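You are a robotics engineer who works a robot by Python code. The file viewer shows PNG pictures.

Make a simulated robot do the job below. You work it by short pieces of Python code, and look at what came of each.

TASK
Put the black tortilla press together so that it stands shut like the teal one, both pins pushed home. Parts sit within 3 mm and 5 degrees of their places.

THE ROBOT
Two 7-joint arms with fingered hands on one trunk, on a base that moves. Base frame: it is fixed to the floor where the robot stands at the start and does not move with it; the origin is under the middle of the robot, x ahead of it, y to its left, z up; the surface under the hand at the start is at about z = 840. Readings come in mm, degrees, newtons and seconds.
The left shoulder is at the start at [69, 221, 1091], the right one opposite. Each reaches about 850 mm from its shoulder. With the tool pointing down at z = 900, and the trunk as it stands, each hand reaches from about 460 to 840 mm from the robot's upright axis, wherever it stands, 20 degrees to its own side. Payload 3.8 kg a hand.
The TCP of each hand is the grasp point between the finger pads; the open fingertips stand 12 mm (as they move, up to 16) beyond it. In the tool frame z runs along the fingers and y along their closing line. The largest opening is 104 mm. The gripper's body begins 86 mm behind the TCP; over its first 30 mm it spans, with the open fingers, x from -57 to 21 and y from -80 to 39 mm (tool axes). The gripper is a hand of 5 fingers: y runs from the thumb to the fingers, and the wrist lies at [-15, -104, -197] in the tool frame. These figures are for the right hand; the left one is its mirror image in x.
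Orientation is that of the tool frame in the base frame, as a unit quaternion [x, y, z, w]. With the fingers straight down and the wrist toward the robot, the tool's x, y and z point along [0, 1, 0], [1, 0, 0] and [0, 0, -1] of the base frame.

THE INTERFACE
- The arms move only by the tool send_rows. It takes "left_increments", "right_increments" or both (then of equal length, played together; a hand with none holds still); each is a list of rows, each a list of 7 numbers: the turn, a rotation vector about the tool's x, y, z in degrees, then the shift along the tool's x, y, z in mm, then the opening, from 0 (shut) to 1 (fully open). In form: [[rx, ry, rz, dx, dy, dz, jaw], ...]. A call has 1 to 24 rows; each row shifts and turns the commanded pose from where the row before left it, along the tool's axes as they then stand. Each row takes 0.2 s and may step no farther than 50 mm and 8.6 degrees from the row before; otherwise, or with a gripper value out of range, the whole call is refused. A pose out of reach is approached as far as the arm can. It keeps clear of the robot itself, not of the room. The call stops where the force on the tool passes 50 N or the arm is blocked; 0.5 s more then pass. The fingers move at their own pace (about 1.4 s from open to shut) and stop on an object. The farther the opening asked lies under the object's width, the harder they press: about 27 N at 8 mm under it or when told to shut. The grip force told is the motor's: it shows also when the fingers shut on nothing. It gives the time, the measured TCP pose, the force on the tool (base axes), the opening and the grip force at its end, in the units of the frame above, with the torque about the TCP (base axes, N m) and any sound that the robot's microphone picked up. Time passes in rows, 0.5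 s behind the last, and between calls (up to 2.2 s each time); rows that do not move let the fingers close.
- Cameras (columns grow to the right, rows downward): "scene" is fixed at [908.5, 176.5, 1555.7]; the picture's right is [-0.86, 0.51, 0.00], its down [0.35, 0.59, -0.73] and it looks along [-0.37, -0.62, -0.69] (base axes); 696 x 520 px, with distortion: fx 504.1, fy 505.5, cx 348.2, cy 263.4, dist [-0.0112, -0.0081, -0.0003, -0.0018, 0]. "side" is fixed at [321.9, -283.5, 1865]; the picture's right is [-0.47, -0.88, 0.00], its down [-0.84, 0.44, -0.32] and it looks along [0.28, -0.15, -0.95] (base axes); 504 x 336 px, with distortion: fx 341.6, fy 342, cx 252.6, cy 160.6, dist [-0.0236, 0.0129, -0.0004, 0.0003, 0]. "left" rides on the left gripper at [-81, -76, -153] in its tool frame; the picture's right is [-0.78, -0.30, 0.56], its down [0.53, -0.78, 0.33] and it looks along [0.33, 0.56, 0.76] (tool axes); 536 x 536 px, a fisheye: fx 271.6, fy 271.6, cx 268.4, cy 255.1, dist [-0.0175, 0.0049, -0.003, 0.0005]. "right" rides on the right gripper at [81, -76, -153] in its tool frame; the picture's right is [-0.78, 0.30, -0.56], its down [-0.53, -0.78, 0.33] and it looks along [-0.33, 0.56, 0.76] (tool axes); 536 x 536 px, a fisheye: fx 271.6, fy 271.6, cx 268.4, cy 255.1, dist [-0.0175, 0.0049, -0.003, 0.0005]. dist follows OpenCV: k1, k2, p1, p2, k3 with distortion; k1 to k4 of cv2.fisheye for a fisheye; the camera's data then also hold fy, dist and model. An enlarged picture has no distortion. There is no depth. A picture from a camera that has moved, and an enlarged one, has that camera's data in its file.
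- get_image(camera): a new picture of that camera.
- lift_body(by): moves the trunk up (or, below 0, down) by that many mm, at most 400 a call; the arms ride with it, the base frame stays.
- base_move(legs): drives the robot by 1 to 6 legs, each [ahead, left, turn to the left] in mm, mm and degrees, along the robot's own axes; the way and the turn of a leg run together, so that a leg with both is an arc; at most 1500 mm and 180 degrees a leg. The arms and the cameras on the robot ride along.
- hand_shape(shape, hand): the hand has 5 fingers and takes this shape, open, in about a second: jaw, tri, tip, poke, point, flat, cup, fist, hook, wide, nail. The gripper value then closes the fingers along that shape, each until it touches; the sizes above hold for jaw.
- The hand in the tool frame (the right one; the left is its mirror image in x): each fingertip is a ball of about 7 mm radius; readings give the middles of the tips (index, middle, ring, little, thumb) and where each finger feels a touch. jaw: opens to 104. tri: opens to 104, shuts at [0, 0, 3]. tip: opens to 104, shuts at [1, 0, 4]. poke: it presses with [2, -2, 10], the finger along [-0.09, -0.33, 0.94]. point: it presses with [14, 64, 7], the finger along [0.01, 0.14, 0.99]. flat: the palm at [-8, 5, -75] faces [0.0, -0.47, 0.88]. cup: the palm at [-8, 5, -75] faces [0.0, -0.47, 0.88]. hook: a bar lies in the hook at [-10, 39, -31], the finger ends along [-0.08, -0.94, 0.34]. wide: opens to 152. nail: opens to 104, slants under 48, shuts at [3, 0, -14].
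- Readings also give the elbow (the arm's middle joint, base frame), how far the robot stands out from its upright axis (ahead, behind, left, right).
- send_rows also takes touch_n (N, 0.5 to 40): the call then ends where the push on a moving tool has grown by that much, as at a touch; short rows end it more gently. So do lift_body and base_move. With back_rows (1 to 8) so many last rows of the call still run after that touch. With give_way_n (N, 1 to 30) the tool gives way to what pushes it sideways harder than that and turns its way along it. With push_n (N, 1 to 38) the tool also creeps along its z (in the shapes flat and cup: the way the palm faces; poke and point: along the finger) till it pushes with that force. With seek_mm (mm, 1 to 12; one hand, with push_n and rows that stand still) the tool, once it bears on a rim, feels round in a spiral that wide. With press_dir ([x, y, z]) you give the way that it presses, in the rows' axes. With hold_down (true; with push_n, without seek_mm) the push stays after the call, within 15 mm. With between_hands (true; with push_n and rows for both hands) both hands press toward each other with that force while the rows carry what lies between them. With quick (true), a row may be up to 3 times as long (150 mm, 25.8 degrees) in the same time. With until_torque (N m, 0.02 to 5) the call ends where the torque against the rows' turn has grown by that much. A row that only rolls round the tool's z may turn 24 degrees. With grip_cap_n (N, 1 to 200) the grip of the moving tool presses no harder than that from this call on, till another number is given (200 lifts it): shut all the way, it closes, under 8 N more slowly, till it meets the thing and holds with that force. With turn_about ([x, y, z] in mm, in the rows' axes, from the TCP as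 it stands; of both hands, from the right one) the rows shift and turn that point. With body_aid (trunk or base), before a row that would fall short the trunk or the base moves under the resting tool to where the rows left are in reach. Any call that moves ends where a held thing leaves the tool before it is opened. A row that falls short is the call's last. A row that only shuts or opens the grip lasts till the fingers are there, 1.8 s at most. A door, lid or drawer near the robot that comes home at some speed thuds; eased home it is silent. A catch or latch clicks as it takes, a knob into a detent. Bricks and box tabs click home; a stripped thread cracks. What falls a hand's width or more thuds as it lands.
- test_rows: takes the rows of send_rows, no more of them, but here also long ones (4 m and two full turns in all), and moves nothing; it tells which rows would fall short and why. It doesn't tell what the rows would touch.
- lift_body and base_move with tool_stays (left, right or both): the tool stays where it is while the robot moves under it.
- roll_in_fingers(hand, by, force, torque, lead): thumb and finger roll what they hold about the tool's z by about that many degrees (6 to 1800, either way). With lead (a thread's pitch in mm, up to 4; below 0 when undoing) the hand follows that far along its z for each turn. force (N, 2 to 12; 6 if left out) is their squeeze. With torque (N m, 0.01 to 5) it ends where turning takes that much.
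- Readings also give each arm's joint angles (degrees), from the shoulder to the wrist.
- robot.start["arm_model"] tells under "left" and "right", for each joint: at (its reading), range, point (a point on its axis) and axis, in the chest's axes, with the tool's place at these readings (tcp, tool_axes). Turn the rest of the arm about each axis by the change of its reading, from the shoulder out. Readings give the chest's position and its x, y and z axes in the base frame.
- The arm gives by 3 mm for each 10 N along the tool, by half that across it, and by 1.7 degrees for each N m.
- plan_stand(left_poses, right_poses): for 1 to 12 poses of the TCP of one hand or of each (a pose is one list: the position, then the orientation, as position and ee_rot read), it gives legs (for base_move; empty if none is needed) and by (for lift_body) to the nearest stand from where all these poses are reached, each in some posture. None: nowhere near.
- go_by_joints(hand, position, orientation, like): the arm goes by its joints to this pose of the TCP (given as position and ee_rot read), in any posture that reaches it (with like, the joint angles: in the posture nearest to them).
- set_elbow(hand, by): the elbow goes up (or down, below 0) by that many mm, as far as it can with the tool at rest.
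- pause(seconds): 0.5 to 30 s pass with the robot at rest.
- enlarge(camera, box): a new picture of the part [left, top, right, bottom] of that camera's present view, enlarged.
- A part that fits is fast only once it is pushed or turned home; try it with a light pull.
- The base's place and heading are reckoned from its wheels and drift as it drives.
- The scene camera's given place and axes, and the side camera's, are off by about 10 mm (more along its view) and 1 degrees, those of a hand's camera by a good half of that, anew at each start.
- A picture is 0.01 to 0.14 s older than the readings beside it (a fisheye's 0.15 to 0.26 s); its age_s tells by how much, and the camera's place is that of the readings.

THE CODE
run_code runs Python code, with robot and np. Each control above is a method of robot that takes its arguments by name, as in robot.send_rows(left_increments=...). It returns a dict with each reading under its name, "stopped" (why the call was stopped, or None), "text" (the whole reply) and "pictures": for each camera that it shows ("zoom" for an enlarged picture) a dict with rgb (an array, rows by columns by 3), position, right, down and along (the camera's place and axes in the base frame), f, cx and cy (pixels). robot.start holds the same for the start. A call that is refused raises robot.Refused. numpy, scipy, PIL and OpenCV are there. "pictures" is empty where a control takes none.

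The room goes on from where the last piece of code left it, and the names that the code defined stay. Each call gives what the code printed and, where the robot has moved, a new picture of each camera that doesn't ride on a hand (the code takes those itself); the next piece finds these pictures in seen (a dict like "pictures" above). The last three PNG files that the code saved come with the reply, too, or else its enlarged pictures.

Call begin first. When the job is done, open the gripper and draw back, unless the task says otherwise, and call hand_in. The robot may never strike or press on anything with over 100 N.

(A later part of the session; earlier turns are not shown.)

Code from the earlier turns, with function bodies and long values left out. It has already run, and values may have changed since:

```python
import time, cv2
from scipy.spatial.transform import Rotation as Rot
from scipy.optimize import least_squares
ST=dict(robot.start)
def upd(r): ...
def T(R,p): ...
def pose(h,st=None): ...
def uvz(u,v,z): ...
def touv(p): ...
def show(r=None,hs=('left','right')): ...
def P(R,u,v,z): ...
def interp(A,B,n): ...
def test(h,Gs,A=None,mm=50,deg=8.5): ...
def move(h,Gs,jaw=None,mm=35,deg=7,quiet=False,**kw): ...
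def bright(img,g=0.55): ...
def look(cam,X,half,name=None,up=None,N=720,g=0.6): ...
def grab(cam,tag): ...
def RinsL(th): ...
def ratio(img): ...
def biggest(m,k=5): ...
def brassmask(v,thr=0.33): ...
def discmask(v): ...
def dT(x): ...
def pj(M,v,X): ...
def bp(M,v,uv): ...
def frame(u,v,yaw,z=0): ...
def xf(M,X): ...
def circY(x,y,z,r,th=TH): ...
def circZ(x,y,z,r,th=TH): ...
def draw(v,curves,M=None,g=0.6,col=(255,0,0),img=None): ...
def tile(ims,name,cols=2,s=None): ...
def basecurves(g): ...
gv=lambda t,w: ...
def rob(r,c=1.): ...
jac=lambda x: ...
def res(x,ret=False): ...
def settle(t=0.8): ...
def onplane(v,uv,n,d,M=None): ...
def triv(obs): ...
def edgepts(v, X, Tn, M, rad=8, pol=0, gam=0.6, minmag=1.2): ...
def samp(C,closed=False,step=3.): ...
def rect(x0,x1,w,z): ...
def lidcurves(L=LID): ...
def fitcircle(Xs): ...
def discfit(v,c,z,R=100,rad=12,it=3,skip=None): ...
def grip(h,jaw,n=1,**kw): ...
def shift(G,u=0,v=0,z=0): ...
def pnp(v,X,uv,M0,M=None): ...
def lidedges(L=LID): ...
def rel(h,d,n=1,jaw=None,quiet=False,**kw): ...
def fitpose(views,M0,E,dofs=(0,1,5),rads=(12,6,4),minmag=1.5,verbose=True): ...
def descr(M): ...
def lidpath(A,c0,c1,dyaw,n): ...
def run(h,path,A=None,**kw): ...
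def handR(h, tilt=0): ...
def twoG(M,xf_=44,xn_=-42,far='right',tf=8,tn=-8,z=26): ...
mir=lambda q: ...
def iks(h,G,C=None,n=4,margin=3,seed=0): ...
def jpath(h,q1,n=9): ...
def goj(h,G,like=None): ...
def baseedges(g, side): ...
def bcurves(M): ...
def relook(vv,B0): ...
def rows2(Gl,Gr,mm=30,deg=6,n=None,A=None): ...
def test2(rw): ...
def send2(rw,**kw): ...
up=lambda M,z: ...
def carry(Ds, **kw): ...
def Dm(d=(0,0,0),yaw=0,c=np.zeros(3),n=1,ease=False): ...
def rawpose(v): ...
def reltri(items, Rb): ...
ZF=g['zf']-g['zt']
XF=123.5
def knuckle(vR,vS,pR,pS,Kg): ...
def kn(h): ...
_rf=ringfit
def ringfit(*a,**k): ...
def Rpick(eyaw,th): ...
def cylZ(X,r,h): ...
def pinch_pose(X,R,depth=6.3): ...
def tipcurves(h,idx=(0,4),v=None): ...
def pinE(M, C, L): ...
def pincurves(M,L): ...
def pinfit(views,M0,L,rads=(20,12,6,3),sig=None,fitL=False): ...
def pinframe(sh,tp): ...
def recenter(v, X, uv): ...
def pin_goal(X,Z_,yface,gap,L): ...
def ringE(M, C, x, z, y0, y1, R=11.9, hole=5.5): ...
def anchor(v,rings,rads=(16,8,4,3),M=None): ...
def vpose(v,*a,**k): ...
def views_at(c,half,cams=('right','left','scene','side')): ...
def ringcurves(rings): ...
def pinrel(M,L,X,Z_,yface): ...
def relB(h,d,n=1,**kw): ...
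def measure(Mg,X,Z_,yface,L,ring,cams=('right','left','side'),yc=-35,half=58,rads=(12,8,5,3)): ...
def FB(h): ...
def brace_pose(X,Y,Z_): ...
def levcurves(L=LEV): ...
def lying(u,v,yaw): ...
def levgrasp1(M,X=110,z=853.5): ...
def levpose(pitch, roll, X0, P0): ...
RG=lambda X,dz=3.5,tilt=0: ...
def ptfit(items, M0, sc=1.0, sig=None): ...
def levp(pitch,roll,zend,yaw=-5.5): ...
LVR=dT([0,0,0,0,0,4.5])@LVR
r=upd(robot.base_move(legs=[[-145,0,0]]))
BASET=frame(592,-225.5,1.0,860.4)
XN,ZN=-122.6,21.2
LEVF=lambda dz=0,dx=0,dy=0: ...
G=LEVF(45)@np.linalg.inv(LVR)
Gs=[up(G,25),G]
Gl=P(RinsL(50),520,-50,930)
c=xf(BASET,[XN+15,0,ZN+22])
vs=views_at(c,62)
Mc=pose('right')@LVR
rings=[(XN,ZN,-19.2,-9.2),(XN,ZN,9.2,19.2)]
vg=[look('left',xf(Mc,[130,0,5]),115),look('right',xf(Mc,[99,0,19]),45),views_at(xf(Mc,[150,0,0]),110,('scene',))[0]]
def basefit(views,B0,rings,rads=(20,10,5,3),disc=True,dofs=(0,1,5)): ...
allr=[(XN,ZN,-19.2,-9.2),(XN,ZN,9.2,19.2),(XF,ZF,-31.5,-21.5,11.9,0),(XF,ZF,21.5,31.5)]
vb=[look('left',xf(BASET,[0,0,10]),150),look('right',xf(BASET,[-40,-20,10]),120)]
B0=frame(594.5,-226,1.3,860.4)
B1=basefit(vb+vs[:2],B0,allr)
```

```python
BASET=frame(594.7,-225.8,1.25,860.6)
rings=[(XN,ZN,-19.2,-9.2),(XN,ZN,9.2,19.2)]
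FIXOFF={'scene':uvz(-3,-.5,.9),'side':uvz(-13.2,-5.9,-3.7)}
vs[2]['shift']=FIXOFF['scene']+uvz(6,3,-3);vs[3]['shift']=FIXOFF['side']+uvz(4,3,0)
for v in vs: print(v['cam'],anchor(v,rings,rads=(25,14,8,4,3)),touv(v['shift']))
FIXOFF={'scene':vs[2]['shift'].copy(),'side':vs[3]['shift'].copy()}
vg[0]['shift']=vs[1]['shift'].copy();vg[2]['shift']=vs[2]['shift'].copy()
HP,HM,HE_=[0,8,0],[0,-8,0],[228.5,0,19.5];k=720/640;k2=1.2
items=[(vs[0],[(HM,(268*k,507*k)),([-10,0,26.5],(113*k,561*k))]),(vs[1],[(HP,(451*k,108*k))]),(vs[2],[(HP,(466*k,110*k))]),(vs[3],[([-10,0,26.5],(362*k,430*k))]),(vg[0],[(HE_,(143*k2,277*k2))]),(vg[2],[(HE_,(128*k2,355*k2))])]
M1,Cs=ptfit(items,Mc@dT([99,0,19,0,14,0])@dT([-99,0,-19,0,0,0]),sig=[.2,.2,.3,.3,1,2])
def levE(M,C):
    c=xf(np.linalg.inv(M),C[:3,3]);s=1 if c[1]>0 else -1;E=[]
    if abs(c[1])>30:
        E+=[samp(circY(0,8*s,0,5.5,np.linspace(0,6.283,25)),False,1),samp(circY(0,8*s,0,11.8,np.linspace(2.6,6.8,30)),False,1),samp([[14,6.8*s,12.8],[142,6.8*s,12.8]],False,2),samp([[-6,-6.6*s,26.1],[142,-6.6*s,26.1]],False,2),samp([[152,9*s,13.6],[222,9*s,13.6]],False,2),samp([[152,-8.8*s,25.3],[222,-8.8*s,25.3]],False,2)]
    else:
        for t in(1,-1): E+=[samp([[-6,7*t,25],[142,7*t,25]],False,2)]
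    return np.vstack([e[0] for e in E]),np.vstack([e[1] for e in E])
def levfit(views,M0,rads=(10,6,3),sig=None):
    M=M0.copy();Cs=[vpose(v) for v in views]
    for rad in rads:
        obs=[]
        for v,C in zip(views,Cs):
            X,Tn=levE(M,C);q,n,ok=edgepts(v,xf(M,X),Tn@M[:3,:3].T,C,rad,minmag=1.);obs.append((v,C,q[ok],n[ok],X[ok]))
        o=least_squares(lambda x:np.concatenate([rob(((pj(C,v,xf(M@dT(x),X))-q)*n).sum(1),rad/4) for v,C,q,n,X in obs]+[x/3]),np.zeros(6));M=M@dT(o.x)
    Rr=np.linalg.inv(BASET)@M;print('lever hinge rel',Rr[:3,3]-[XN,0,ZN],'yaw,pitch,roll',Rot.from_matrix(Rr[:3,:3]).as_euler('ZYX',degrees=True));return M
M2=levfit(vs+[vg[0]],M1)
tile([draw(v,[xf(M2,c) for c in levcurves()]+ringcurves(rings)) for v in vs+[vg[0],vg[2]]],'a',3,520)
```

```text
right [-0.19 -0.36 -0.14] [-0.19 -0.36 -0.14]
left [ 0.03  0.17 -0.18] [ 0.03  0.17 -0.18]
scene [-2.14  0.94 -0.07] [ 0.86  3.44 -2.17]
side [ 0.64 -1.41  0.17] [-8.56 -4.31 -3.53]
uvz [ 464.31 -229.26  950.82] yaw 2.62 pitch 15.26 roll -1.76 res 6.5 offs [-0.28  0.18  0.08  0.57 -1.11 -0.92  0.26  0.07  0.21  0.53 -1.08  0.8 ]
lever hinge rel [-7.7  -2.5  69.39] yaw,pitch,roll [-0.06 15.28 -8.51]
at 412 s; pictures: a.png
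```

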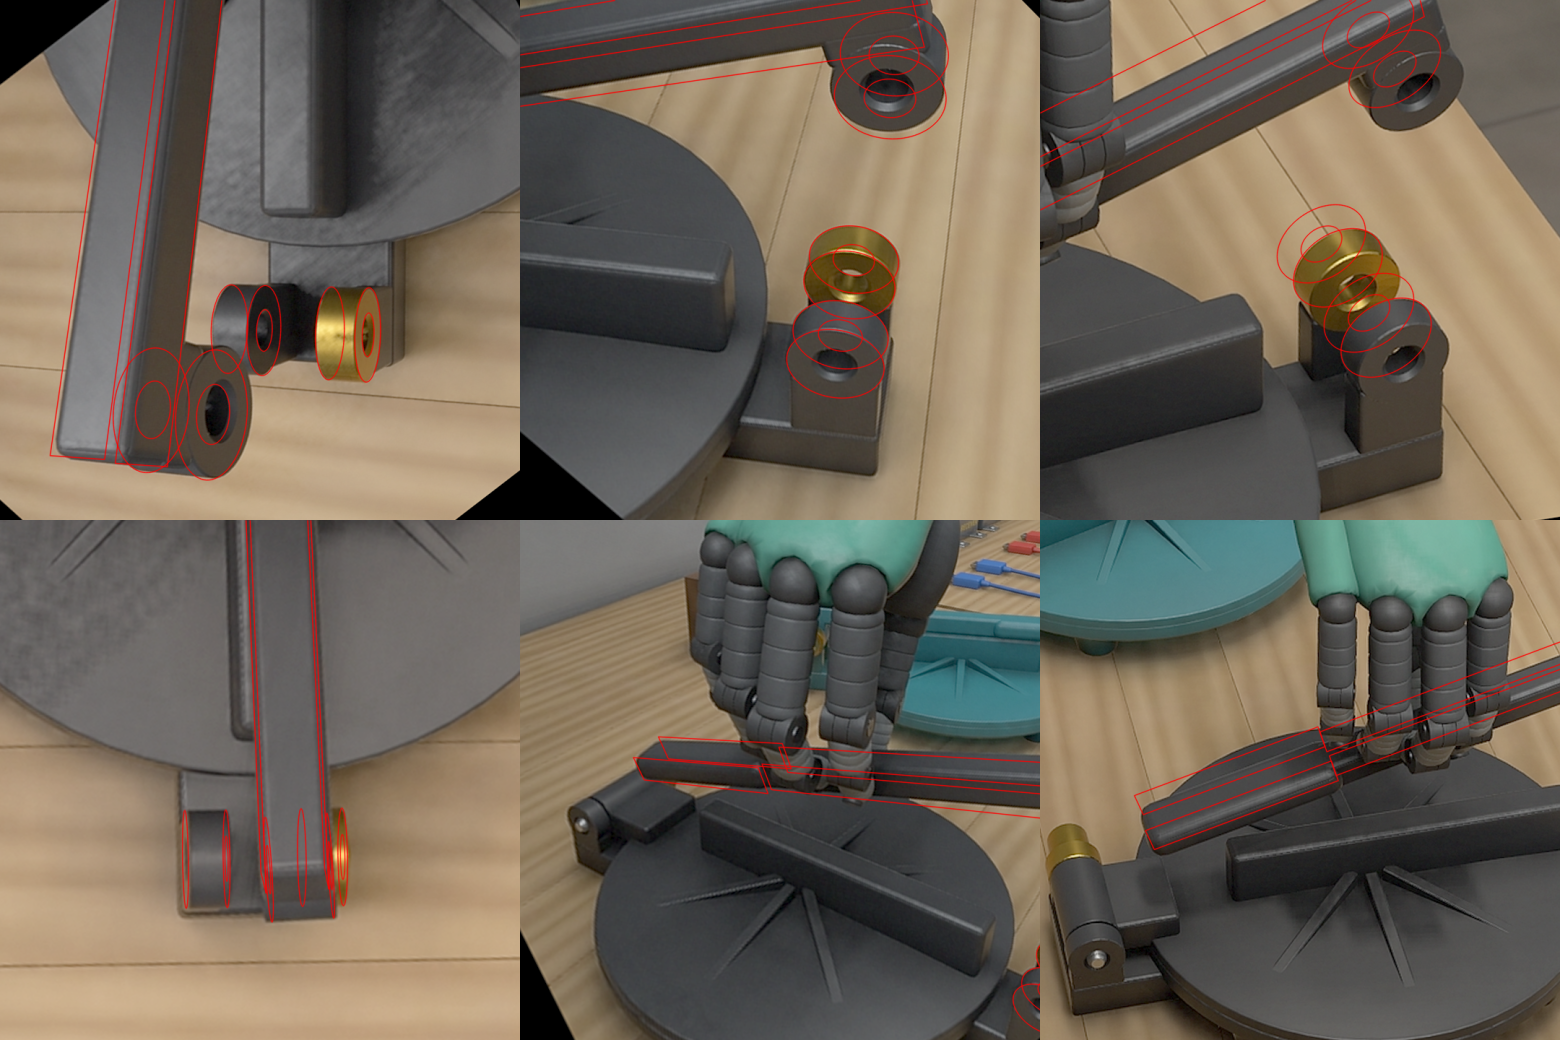

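```python
def clickanchor(v,X,uv):
    C=vpose(v);Lr=np.linalg.norm(X-C[:3,3]);d=X-(C[:3,3]+bp(C,v,uv)[0]*Lr);v['shift']=v.get('shift',0)+d;return touv(v['shift'])
print(clickanchor(vs[2],xf(BASET,[XN,19.2,ZN]),(445*k,446*k)),anchor(vs[2],rings,rads=(5,3)))
FIXOFF['scene']=vs[2]['shift'].copy();vg[2]['shift']=vs[2]['shift'].copy()
items[2]=(vs[2],items[2][1])
M1,Cs=ptfit(items,M1,sig=[.2,.2,.3,.3,1,2])
BP=np.array([12.8,26.1,6.8,8.])  # lower edge, upper edge, half width of bar, of knuckle
def levE(M,C,b=None):
    z0,z1,w,wk=BP if b is None else b
    c=xf(np.linalg.inv(M),C[:3,3]);s=1 if c[1]>0 else -1;E=[]
    if abs(c[1])>40:
        E+=[samp(circY(0,wk*s,0,5.5,np.linspace(0,6.283,25)),False,5),samp(circY(0,wk*s,0,11.8,np.linspace(2.6,6.8,40)),False,5),samp([[14,w*s,z0],[142,w*s,z0]],False,2),samp([[-6,-w*s,z1],[142,-w*s,z1]],False,2),samp([[152,9*s,z0+.8],[222,9*s,z0+.8]],False,2),samp([[152,-8.8*s,z1-.8],[222,-8.8*s,z1-.8]],False,2)]
    else:
        for t in(1,-1): E+=[samp([[-6,(w+.2)*t,z1-1],[142,(w+.2)*t,z1-1]],False,2)]
    return np.vstack([e[0] for e in E]),np.vstack([e[1] for e in E])
def levfit(views,M0,rads=(10,6,3),free=False):
    global BP
    M=M0.copy();Cs=[vpose(v) for v in views]
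    for rad in rads:
        obs=[]
        for v,C in zip(views,Cs):
            X,Tn=levE(M,C);q,n,ok=edgepts(v,xf(M,X),Tn@M[:3,:3].T,C,rad,minmag=1.);obs.append((v,C,q[ok],n[ok],ok))
        o=least_squares(lambda x:np.concatenate([rob(((pj(C,v,xf(M@dT(x[:6]),levE(M,C,BP+x[6:])[0][ok]))-q)*n).sum(1),rad/3) for v,C,q,n,ok in obs]+[x[:6]/3,x[6:]/(.3 if free else .001)]),np.zeros(10));M=M@dT(o.x[:6]);BP=BP+o.x[6:]
    Rr=np.linalg.inv(BASET)@M;print('lever hinge rel',Rr[:3,3]-[XN,0,ZN],'yaw,pitch,roll',Rot.from_matrix(Rr[:3,:3]).as_euler('ZYX',degrees=True),BP);return M
def drawE(v,M):
    im=draw(v,ringcurves(rings),col=(0,255,0));C=vpose(v)
    for p in pj(C,v,xf(M,levE(M,C)[0])): cv2.circle(im,tuple(np.round(p).astype(int)),2,(255,0,0),-1)
    return im
M2=levfit(vs+[vg[0]],M1,rads=(12,8,5,3),free=True)
tile([drawE(v,M2) for v in vs+[vg[0],vg[2]]],'a',3,520)
```

```text
[ 2.8  -1.68  2.27] [ 0.32 -0.16  0.03]
uvz [ 464.98 -231.38  952.67] yaw 2.40 pitch 15.22 roll -4.92 res 2.6 offs [-0.22  0.16  0.04  0.18 -0.4   0.08  0.49 -0.13  0.51 -0.64  0.78  3.97]
lever hinge rel [-6.63 -3.45 71.94] yaw,pitch,roll [ 0.2  15.85 -6.81] [11.52 25.65  6.69  8.64]
at 412 s; pictures: a.png
```

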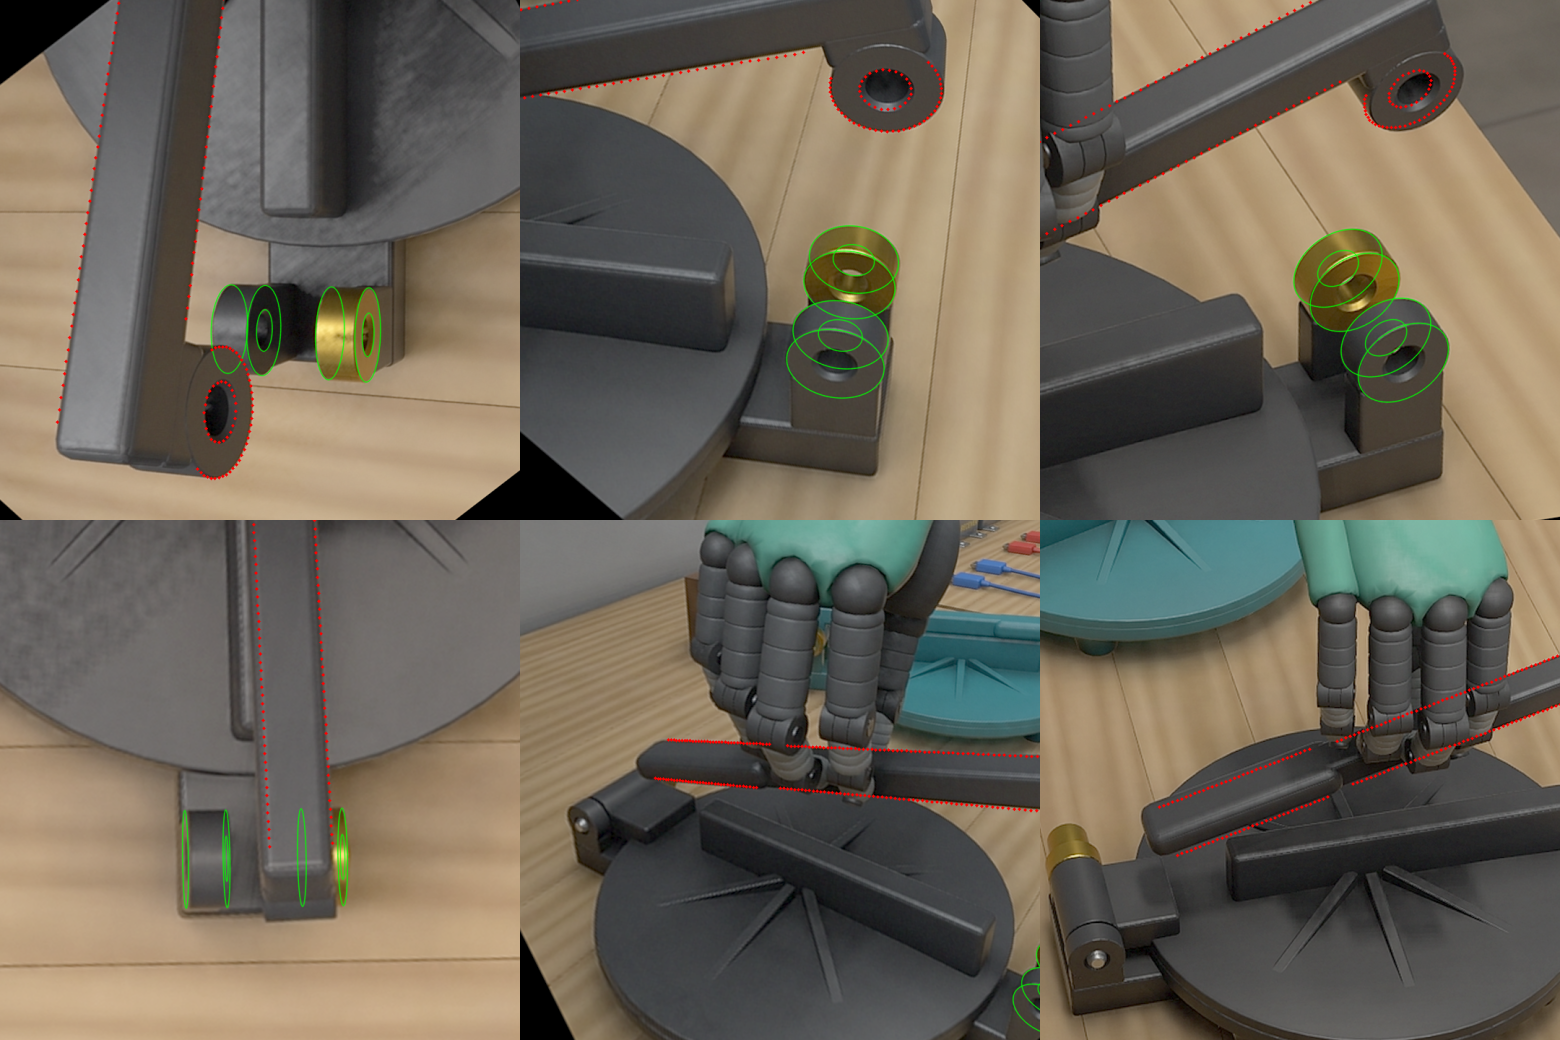

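```python
BP=np.array([12.2,25.9,6.8,8.2])
Mx=BASET@T(Rot.from_euler('ZYX',[0.6,15.5,-6],degrees=True).as_matrix(),[XN-6.8,-3.9,ZN+71.7])
LVR=np.linalg.inv(pose('right'))@Mx
G=LEVF(27)@np.linalg.inv(LVR)
if test('right',[up(G,15),G]):
    move('right',[up(G,15),G],mm=5,deg=2.2);settle(0.6);show(None,('right',));print(ST['right_touch'])
def levmeasure(dz,rads=(16,10,6,3),sc=True):
    vs=views_at(xf(BASET,[XN+20,0,ZN+dz/2+8]),58,('right','left','side'))
    for v in vs: print(v['cam'],anchor(v,rings,rads=(14,8,4,3)),end=' ')
    Mc=pose('right')@LVR
    vl=look('left',xf(Mc,[150,0,10]),100);vl['shift']=vs[1]['shift'].copy()
    M=levfit(vs[:2]+[vl],Mc,rads=rads)
    tile([drawE(v,M) for v in vs+[vl]],'a',2,620);return M,vs+[vl]
M2,vs=levmeasure(27)
```

```text
right 3 rows: every row is in reach
right uvz [ 571.95 -225.84  933.3 ] F [0.6, 0.0, -4.3] Tq [0.02, 0.06, 0.0] w 11.8 g 27.1 q [101  53 -85 104 113 -55 -55]
right_touch [[7.1, 7.8, 3.2], [-11.0, 6.7, 2.4], [-27.5, 4.5, 6.8], None, [1.4, -8.1, 1.8]]
   err [ 0.86  0.43 -1.02] 0.29
right uvz [ 571.99 -225.94  933.3 ] F [0.8, -0.6, -4.4] Tq [0.06, 0.0, -0.01] w 11.8 g 27.1 q [101  53 -85 104 113 -55 -55]
[[7.0, 9.3, 2.9], [-11.2, 7.4, 1.8], [-28.1, 4.7, 6.5], None, [1.7, -9.3, 2.3]]
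right [ 0.56 -0.23 -0.02] left [-0.11  0.14 -0.19] side [-0.02  0.32 -0.03] lever hinge rel [-1.36 -0.94 28.65] yaw,pitch,roll [ -2.16   0.83 -15.08] [12.2 25.9  6.8  8.2]
at 415 s; pictures: scene, side, a.png
```

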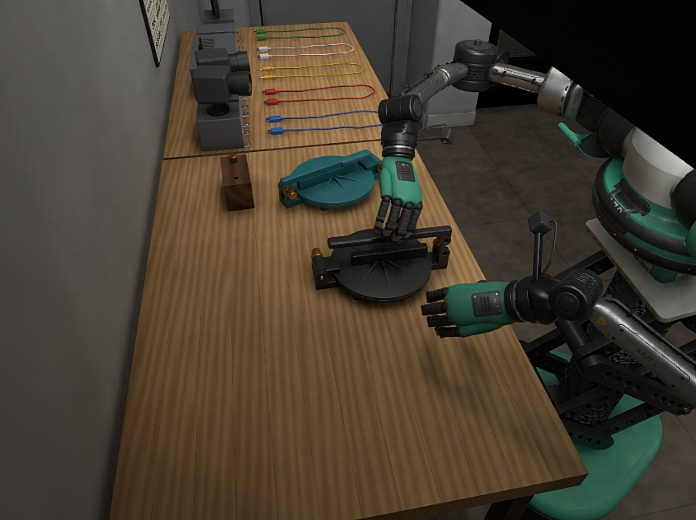

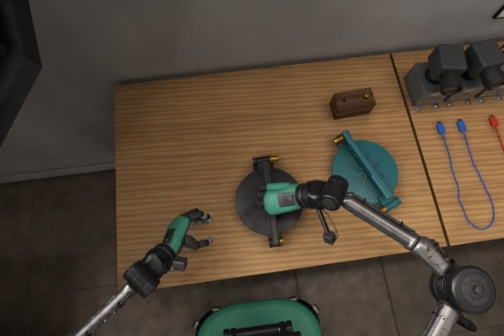

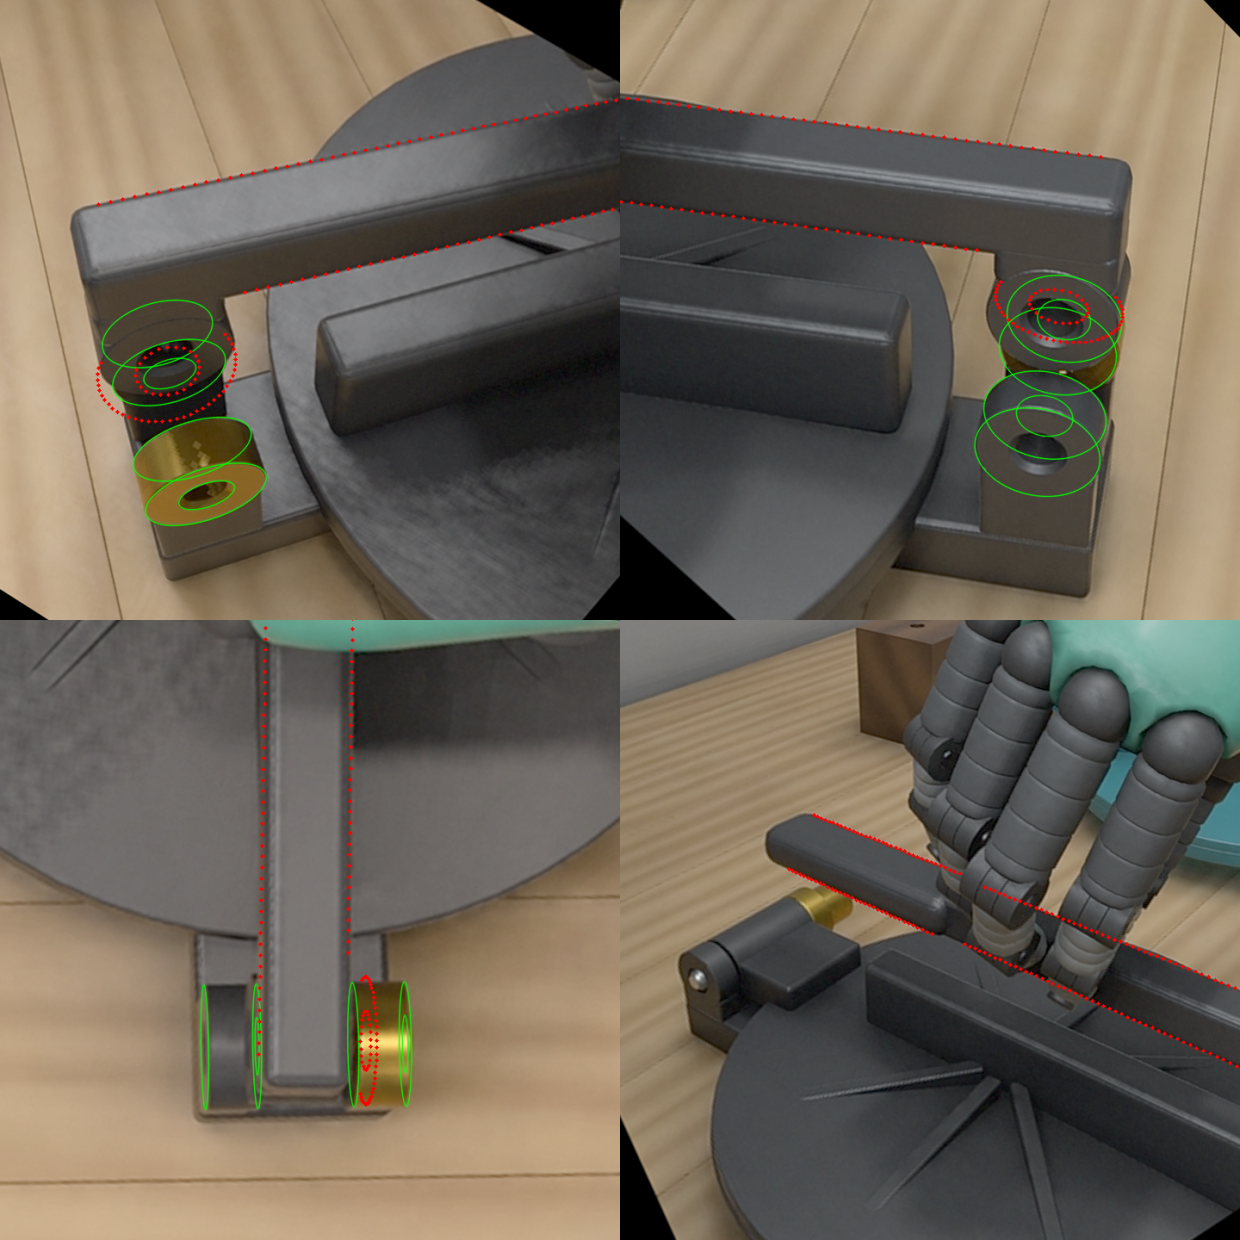

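```python
k=720/620
def knuck(vs,pR,pL,dz,wk=8.2):
    Rb=BASET[:3,:3];Y=Rb[:,1];Kg=xf(BASET,[XN,0,ZN+dz]);sR=[];sL=[]
    a,_=_rf(vs[0],pR,Kg-wk*Y,Rb,radii=(5.5,11.8),arcs=[(0,6.28),(3.0,6.4)],rads=(5,3),show=sR)
    b,_=_rf(vs[1],pL,Kg+wk*Y,Rb,radii=(5.5,11.8),arcs=[(0,6.28),(3.0,6.4)],rads=(5,3),show=sL)
    X,e=reltri([(vs[0],a,a,a,-wk*Y),(vs[1],b,b,b,wk*Y)],Rb);print('knuckle rel',xf(np.linalg.inv(BASET),X)-[XN,0,ZN],e);return X,sR,sL
X,sR,sL=knuck(vs,(163*k,358*k),(433*k,318*k),28)
cl=xf(M2,[[0,0,19],[200,0,19]]);a=cl[1]-cl[0];a/=np.linalg.norm(a);z=cl[0]-X;z-=a*(z@a);print('bar centre over hinge',np.linalg.norm(z));z/=np.linalg.norm(z)
M3=T(np.array([a,np.cross(z,a),z]).T,X)
M3=levfit(vs[:2]+vs[3:],M3,rads=(4,3),free=True)
tile([drawE(v,M3) for v in vs[:3]],'a',3,560)
```

```text
knuckle rel [-0.97  3.43 28.22] [0.16, 0.16]
bar centre over hinge 18.785598852941845
lever hinge rel [-0.59  2.98 27.99] yaw,pitch,roll [-2.17  0.81 -2.66] [11.64 26.31  6.34  7.88]
at 415 s; pictures: a.png
```

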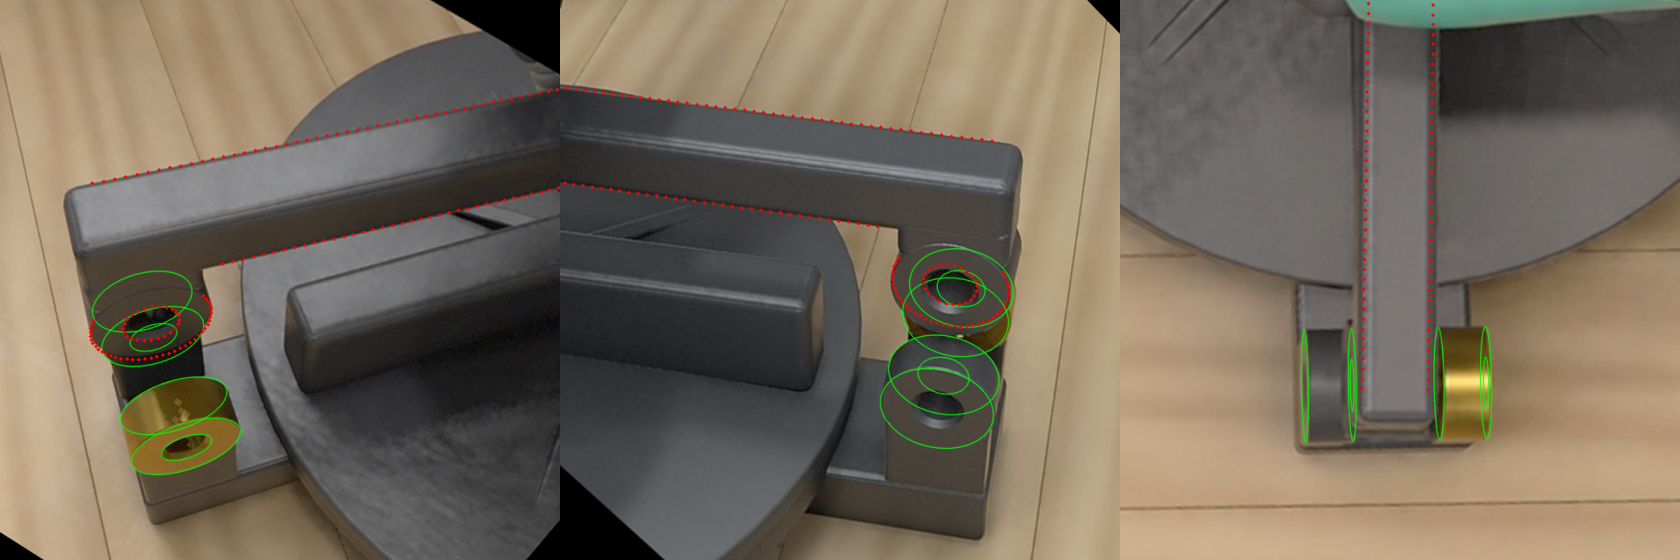

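```python
BP=np.array([12.,26.3,6.5,8.2])
def levcorrect(Mx,dz,dx=0,dy=0,n=5,pitch=0):
    Dk=LEVF(dz,dx,dy)@dT([0,0,0,0,pitch,0])@np.linalg.inv(Mx);A=pose('right');return run('right',interp(A,Dk@A,n))
Mx=BASET@T(Rot.from_euler('ZYX',[-2.2,0.8,-1.3],degrees=True).as_matrix(),[XN-0.9,3.4,ZN+28.2])
LVR=np.linalg.inv(pose('right'))@Mx
levcorrect(Mx,26);settle(0.6)
def levmeasure(dz,mouth=True):
    vs=views_at(xf(BASET,[XN+20,0,ZN+dz/2+8]),58,('right','left','side'))
    for v,rg in zip(vs,([rings[0]],[rings[1]],rings)): print(v['cam'],anchor(v,rg,rads=(12,8,4,3)),end=' ')
    Mc=LEVF(dz)
    vl=look('left',xf(Mc,[150,0,10]),100);vl['shift']=vs[1]['shift'].copy()
    return vs+[vl]
vs=levmeasure(26)
tile([drawE(v,LEVF(26)) for v in vs],'a',2,620)
```

```text
right uvz [ 572.84 -225.93  932.  ] F [-0.7, -0.2, -4.6] Tq [0.01, 0.07, -0.03] w 12.4 g 27.1 q [100  53 -84 103 114 -55 -59]
right_touch [[0.7, 9.0, 3.6], [-8.8, 6.9, 1.9], None, None, [0.8, -7.4, 3.1]]
right [-0.22 -0.14 -0.14] left [-0.08  0.1  -0.13] side [0.82 0.1  0.08]
at 417 s; pictures: scene, side, a.png
```

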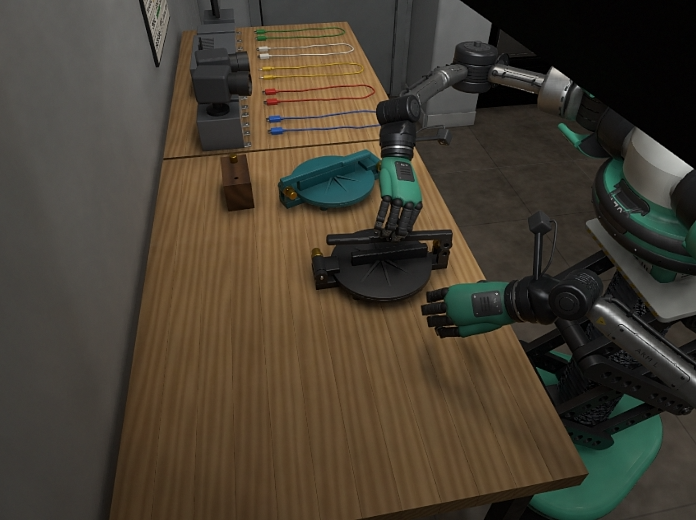

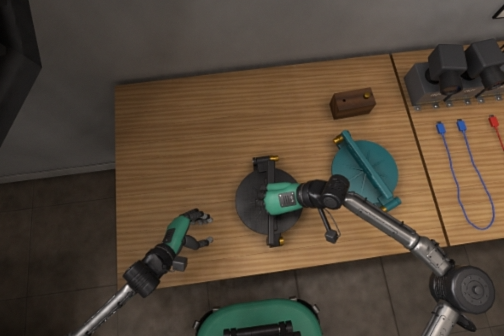

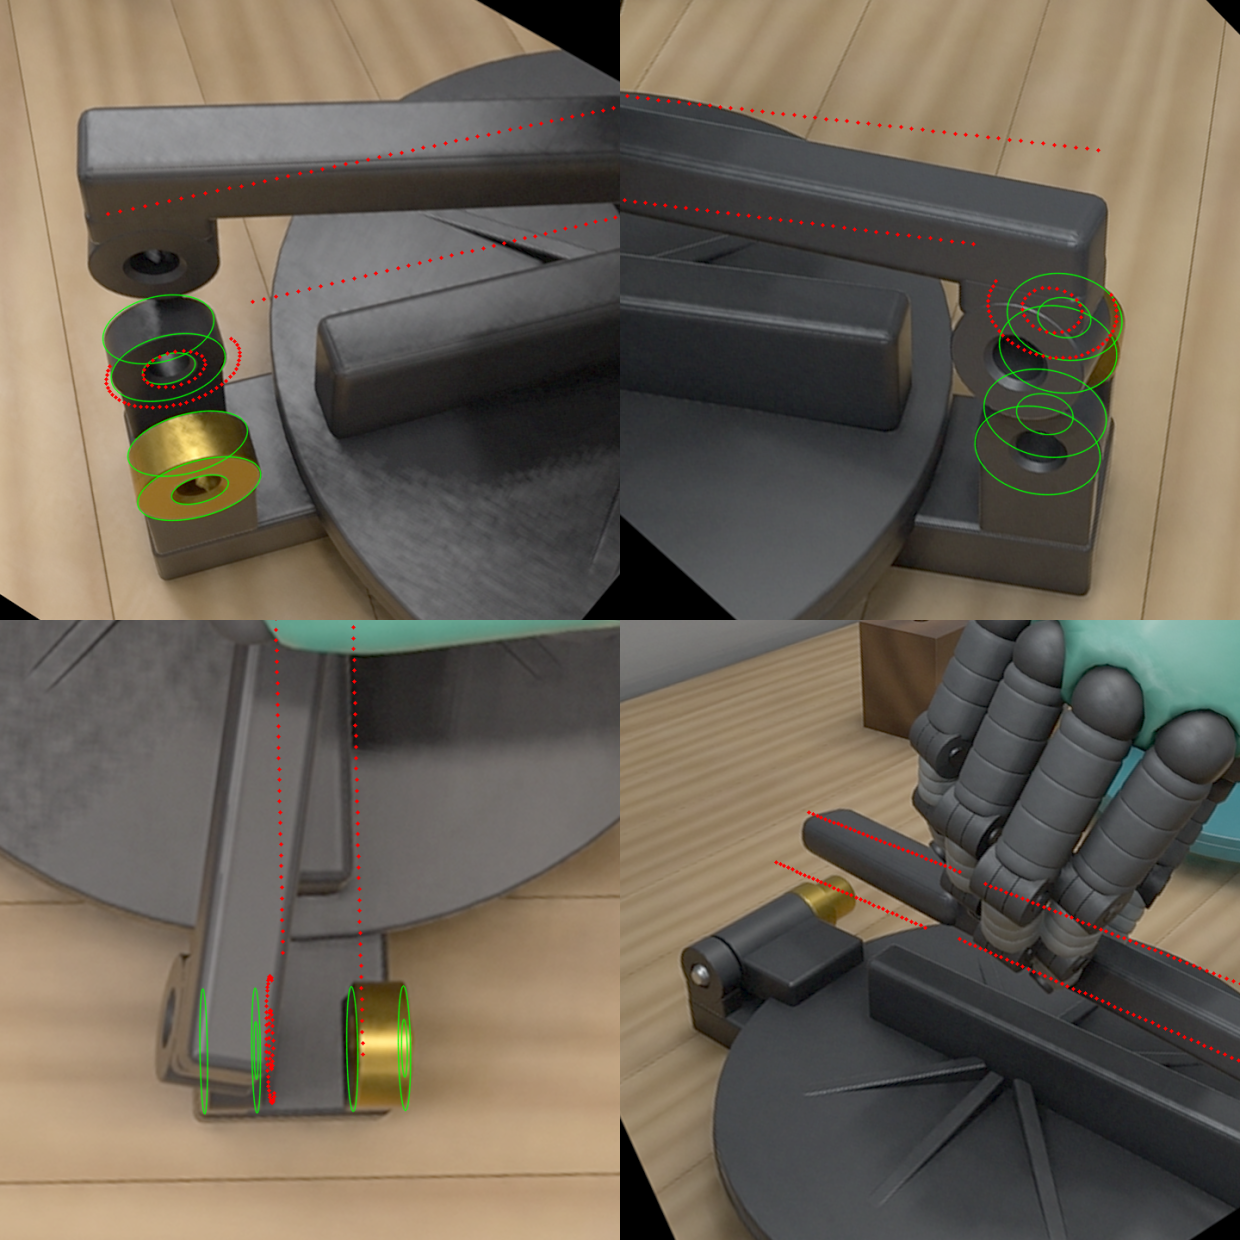

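```python
print(ST['right_fingertips'],ST['right_touch'])
HP,HM=[0,8.2,0],[0,-8.2,0]
items=[(vs[0],[(HM,(154,262)),([-9.5,6,26],(83,111)),([10,-6.5,12],(218,218))]),(vs[1],[(HP,(393,360)),([10,6.5,12],(341,281))]),(vs[2],[(HP,(171,397)),([-10,0,26.3],(221,440))]),(vs[3],[([228.5,0,19],(200,216))])]
M1,Cs=ptfit(items,LEVF(26,0,17)@dT([0,0,0,8,0,-9]),k,sig=[.2,.2,.4,1])
M3=levfit(vs[:2]+vs[3:],M1,rads=(6,4,3))
tile([drawE(v,M3) for v in vs],'a',2,560)
```

```text
[[1.3, 13.0, 3.1], [-10.7, 11.9, 2.7], [-27.3, 5.1, -0.5], [-43.6, 10.4, -12.5], [1.4, -12.7, 2.4]] [[2.3, 8.7, 2.8], [-9.2, 6.6, 2.0], None, None, [1.2, -7.6, 3.4]]
uvz [ 474.42 -208.86  912.82] yaw -8.46 pitch 3.62 roll 3.95 res 3.0 offs [-0.04  0.03  0.01 -0.02 -0.12 -0.17 -0.2  -0.37]
lever hinge rel [ 2.57 20.12 30.9 ] yaw,pitch,roll [-10.41   3.23   5.68] [12.  26.3  6.5  8.2]
at 417 s; pictures: a.png
```

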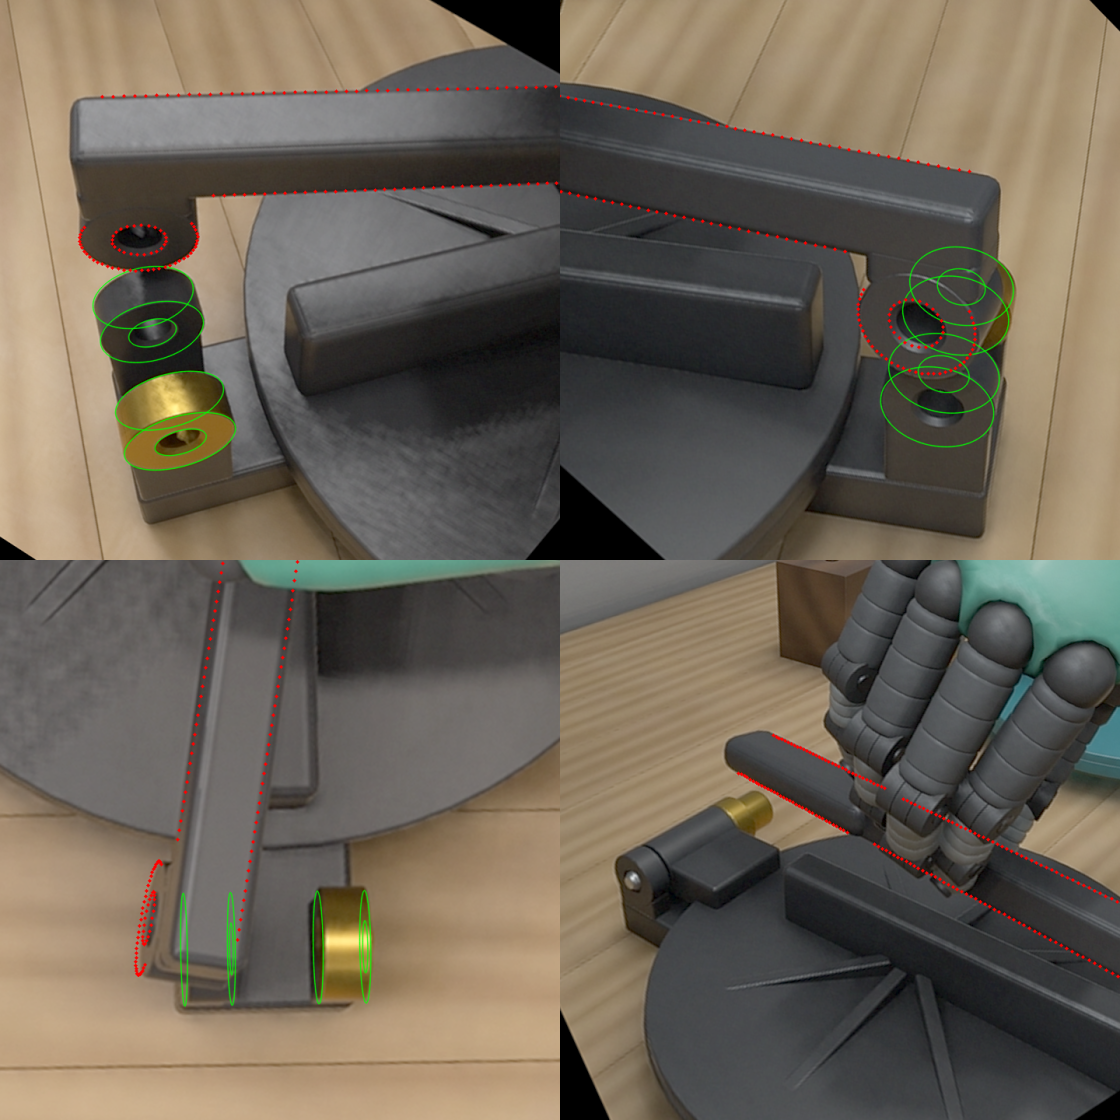

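```python
def autolev(dz):
    vs=levmeasure(dz);best=None
    def score(M):
        n=0;t=0
        for v in vs[:2]:
            C=vpose(v);X,Tn=levE(M,C);p=pj(C,v,xf(M,X));q,nn,ok=edgepts(v,xf(M,X),Tn@M[:3,:3].T,C,4,minmag=1.);inside=(p.min(1)>5)&(p.max(1)<715)
            n+=(ok&(np.abs(((p-q)*nn).sum(1))<2.5)).sum();t+=inside.sum()
        return n/t
    import io,contextlib
    for dy in(0,-3,3,-7,7,-12,12,-18,18):
        for dh in(0,3):
            M0=LEVF(dz)@dT([99,0,19,0,0,0])@dT([0,0,0,dy*.25,dh*.58,-dy*.55])@dT([-99,0,-19,0,0,0])
            with contextlib.redirect_stdout(io.StringIO()): M=levfit(vs[:2]+vs[3:],M0,rads=(9,5,3))
            s=score(M)
            if best is None or s>best[0]: best=(s,M)
        if best[0]>0.8: break
    s,M=best;Rr=np.linalg.inv(BASET)@M;e=Rr[:3,3]-[XN,0,ZN];an=Rot.from_matrix(Rr[:3,:3]).as_euler('ZYX',degrees=True);print('\nscore %.2f'%s,e,an)
    tile([drawE(v,M) for v in vs],'a',2,560);return M,e,an,s,vs
levcorrect(M3,26.5,n=10);settle(0.5)
M3,e,an,s,vs=autolev(26.5)
if s>0.7 and abs(e[1])<0.9 and abs(an[0])<2 and abs(an[2])<3:
    r=relB('right',(-e[0],-e[1],-12),6);settle(0.5)
    vs2=levmeasure(14.5);tile([drawE(v,LEVF(14.5)) for v in vs2],'b',2,560)
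```

```text
right uvz [ 571.72 -224.97  933.2 ] F [0.6, -0.6, -4.5] Tq [0.01, -0.02, 0.02] w 11.1 g 27.2 q [101  49 -83  99 114 -63 -68]
right_touch [[9.5, 5.6, 2.6], [-10.7, 10.0, 5.1], None, None, [-2.5, -8.5, 2.0]]
right [0.45 0.55 0.44] left [-0.09  0.21 -0.25] side [-0.02  0.09 -0.01] 
score 0.26 [-0.38  8.2  30.23] [-5.21  2.45  2.39]
at 421 s; pictures: scene, side, a.png
```

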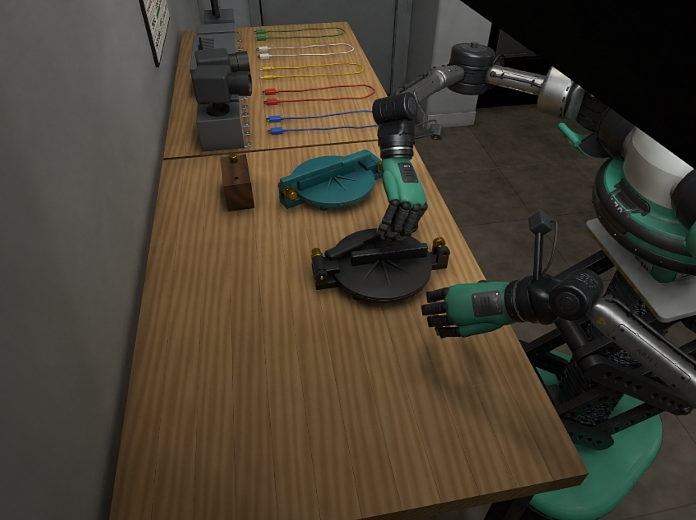

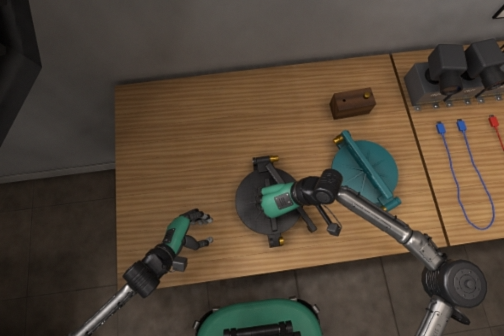

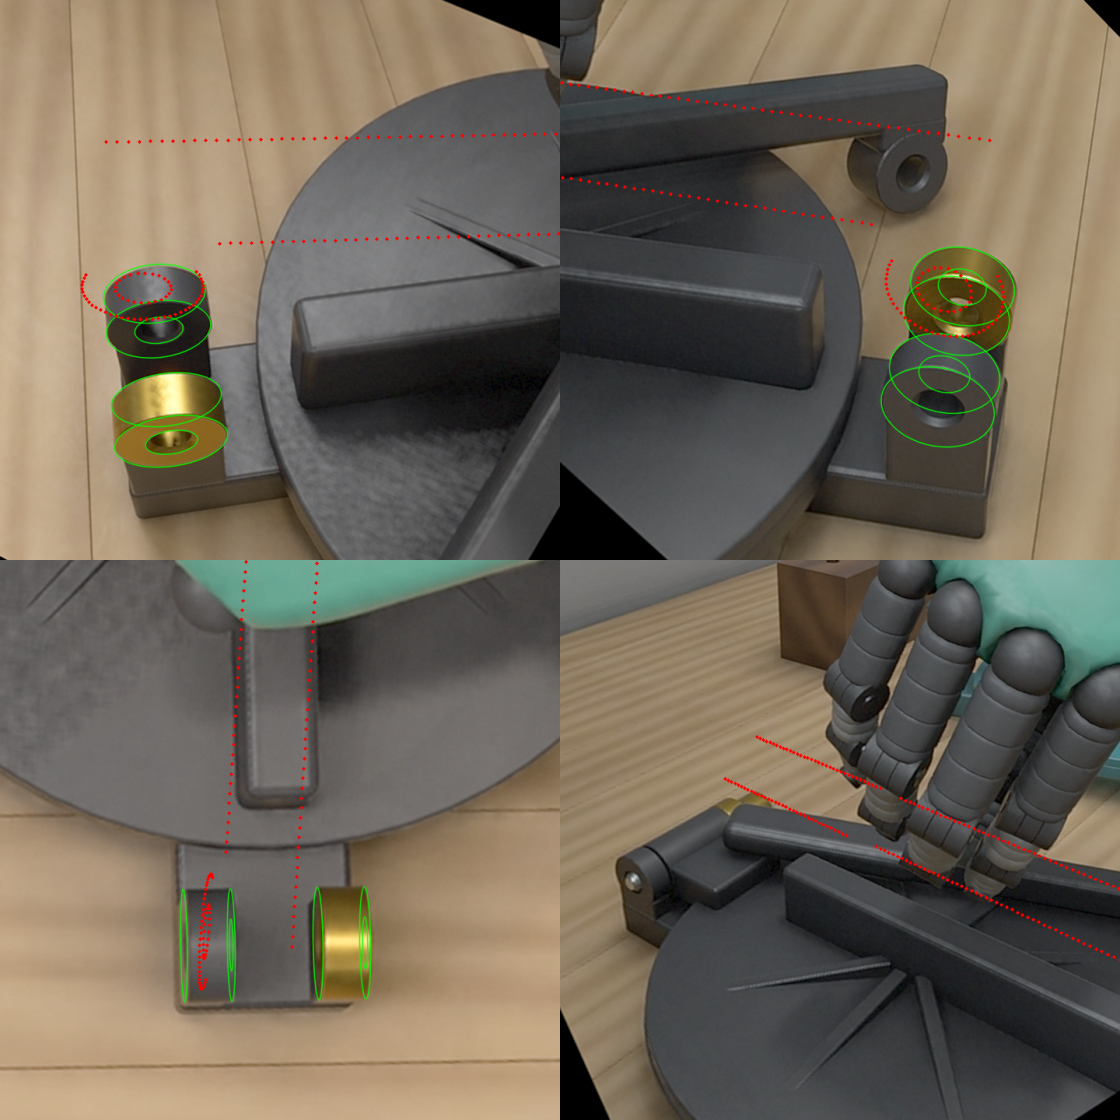

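```python
print(ST['right_fingertips'],ST['right_touch'],ST['right_contact_force'],ST['right_torque'])
c=xf(BASET,[-15,0,45])
vg=[look('left',c,140),look('right',xf(pose('right'),[35,-15,10]),80)]+views_at(c,140,('scene','side'))
vg[0]['shift']=vs[1]['shift'].copy();vg[1]['shift']=vs[0]['shift'].copy()
tile([bright(v['rgb']) for v in vg],'a',2)
```

```text
[[4.3, -0.8, -0.8], [-10.3, 11.0, 3.9], [-27.1, 5.1, -1.2], [-43.3, 7.7, -12.9], [-5.1, 4.6, -4.2]] [[9.5, 5.6, 2.6], [-10.7, 10.0, 5.1], None, None, [-2.5, -8.5, 2.0]] [1.0, -0.3, -0.4] [-0.02, -0.01, 0.01]
at 421 s; pictures: a.png
```

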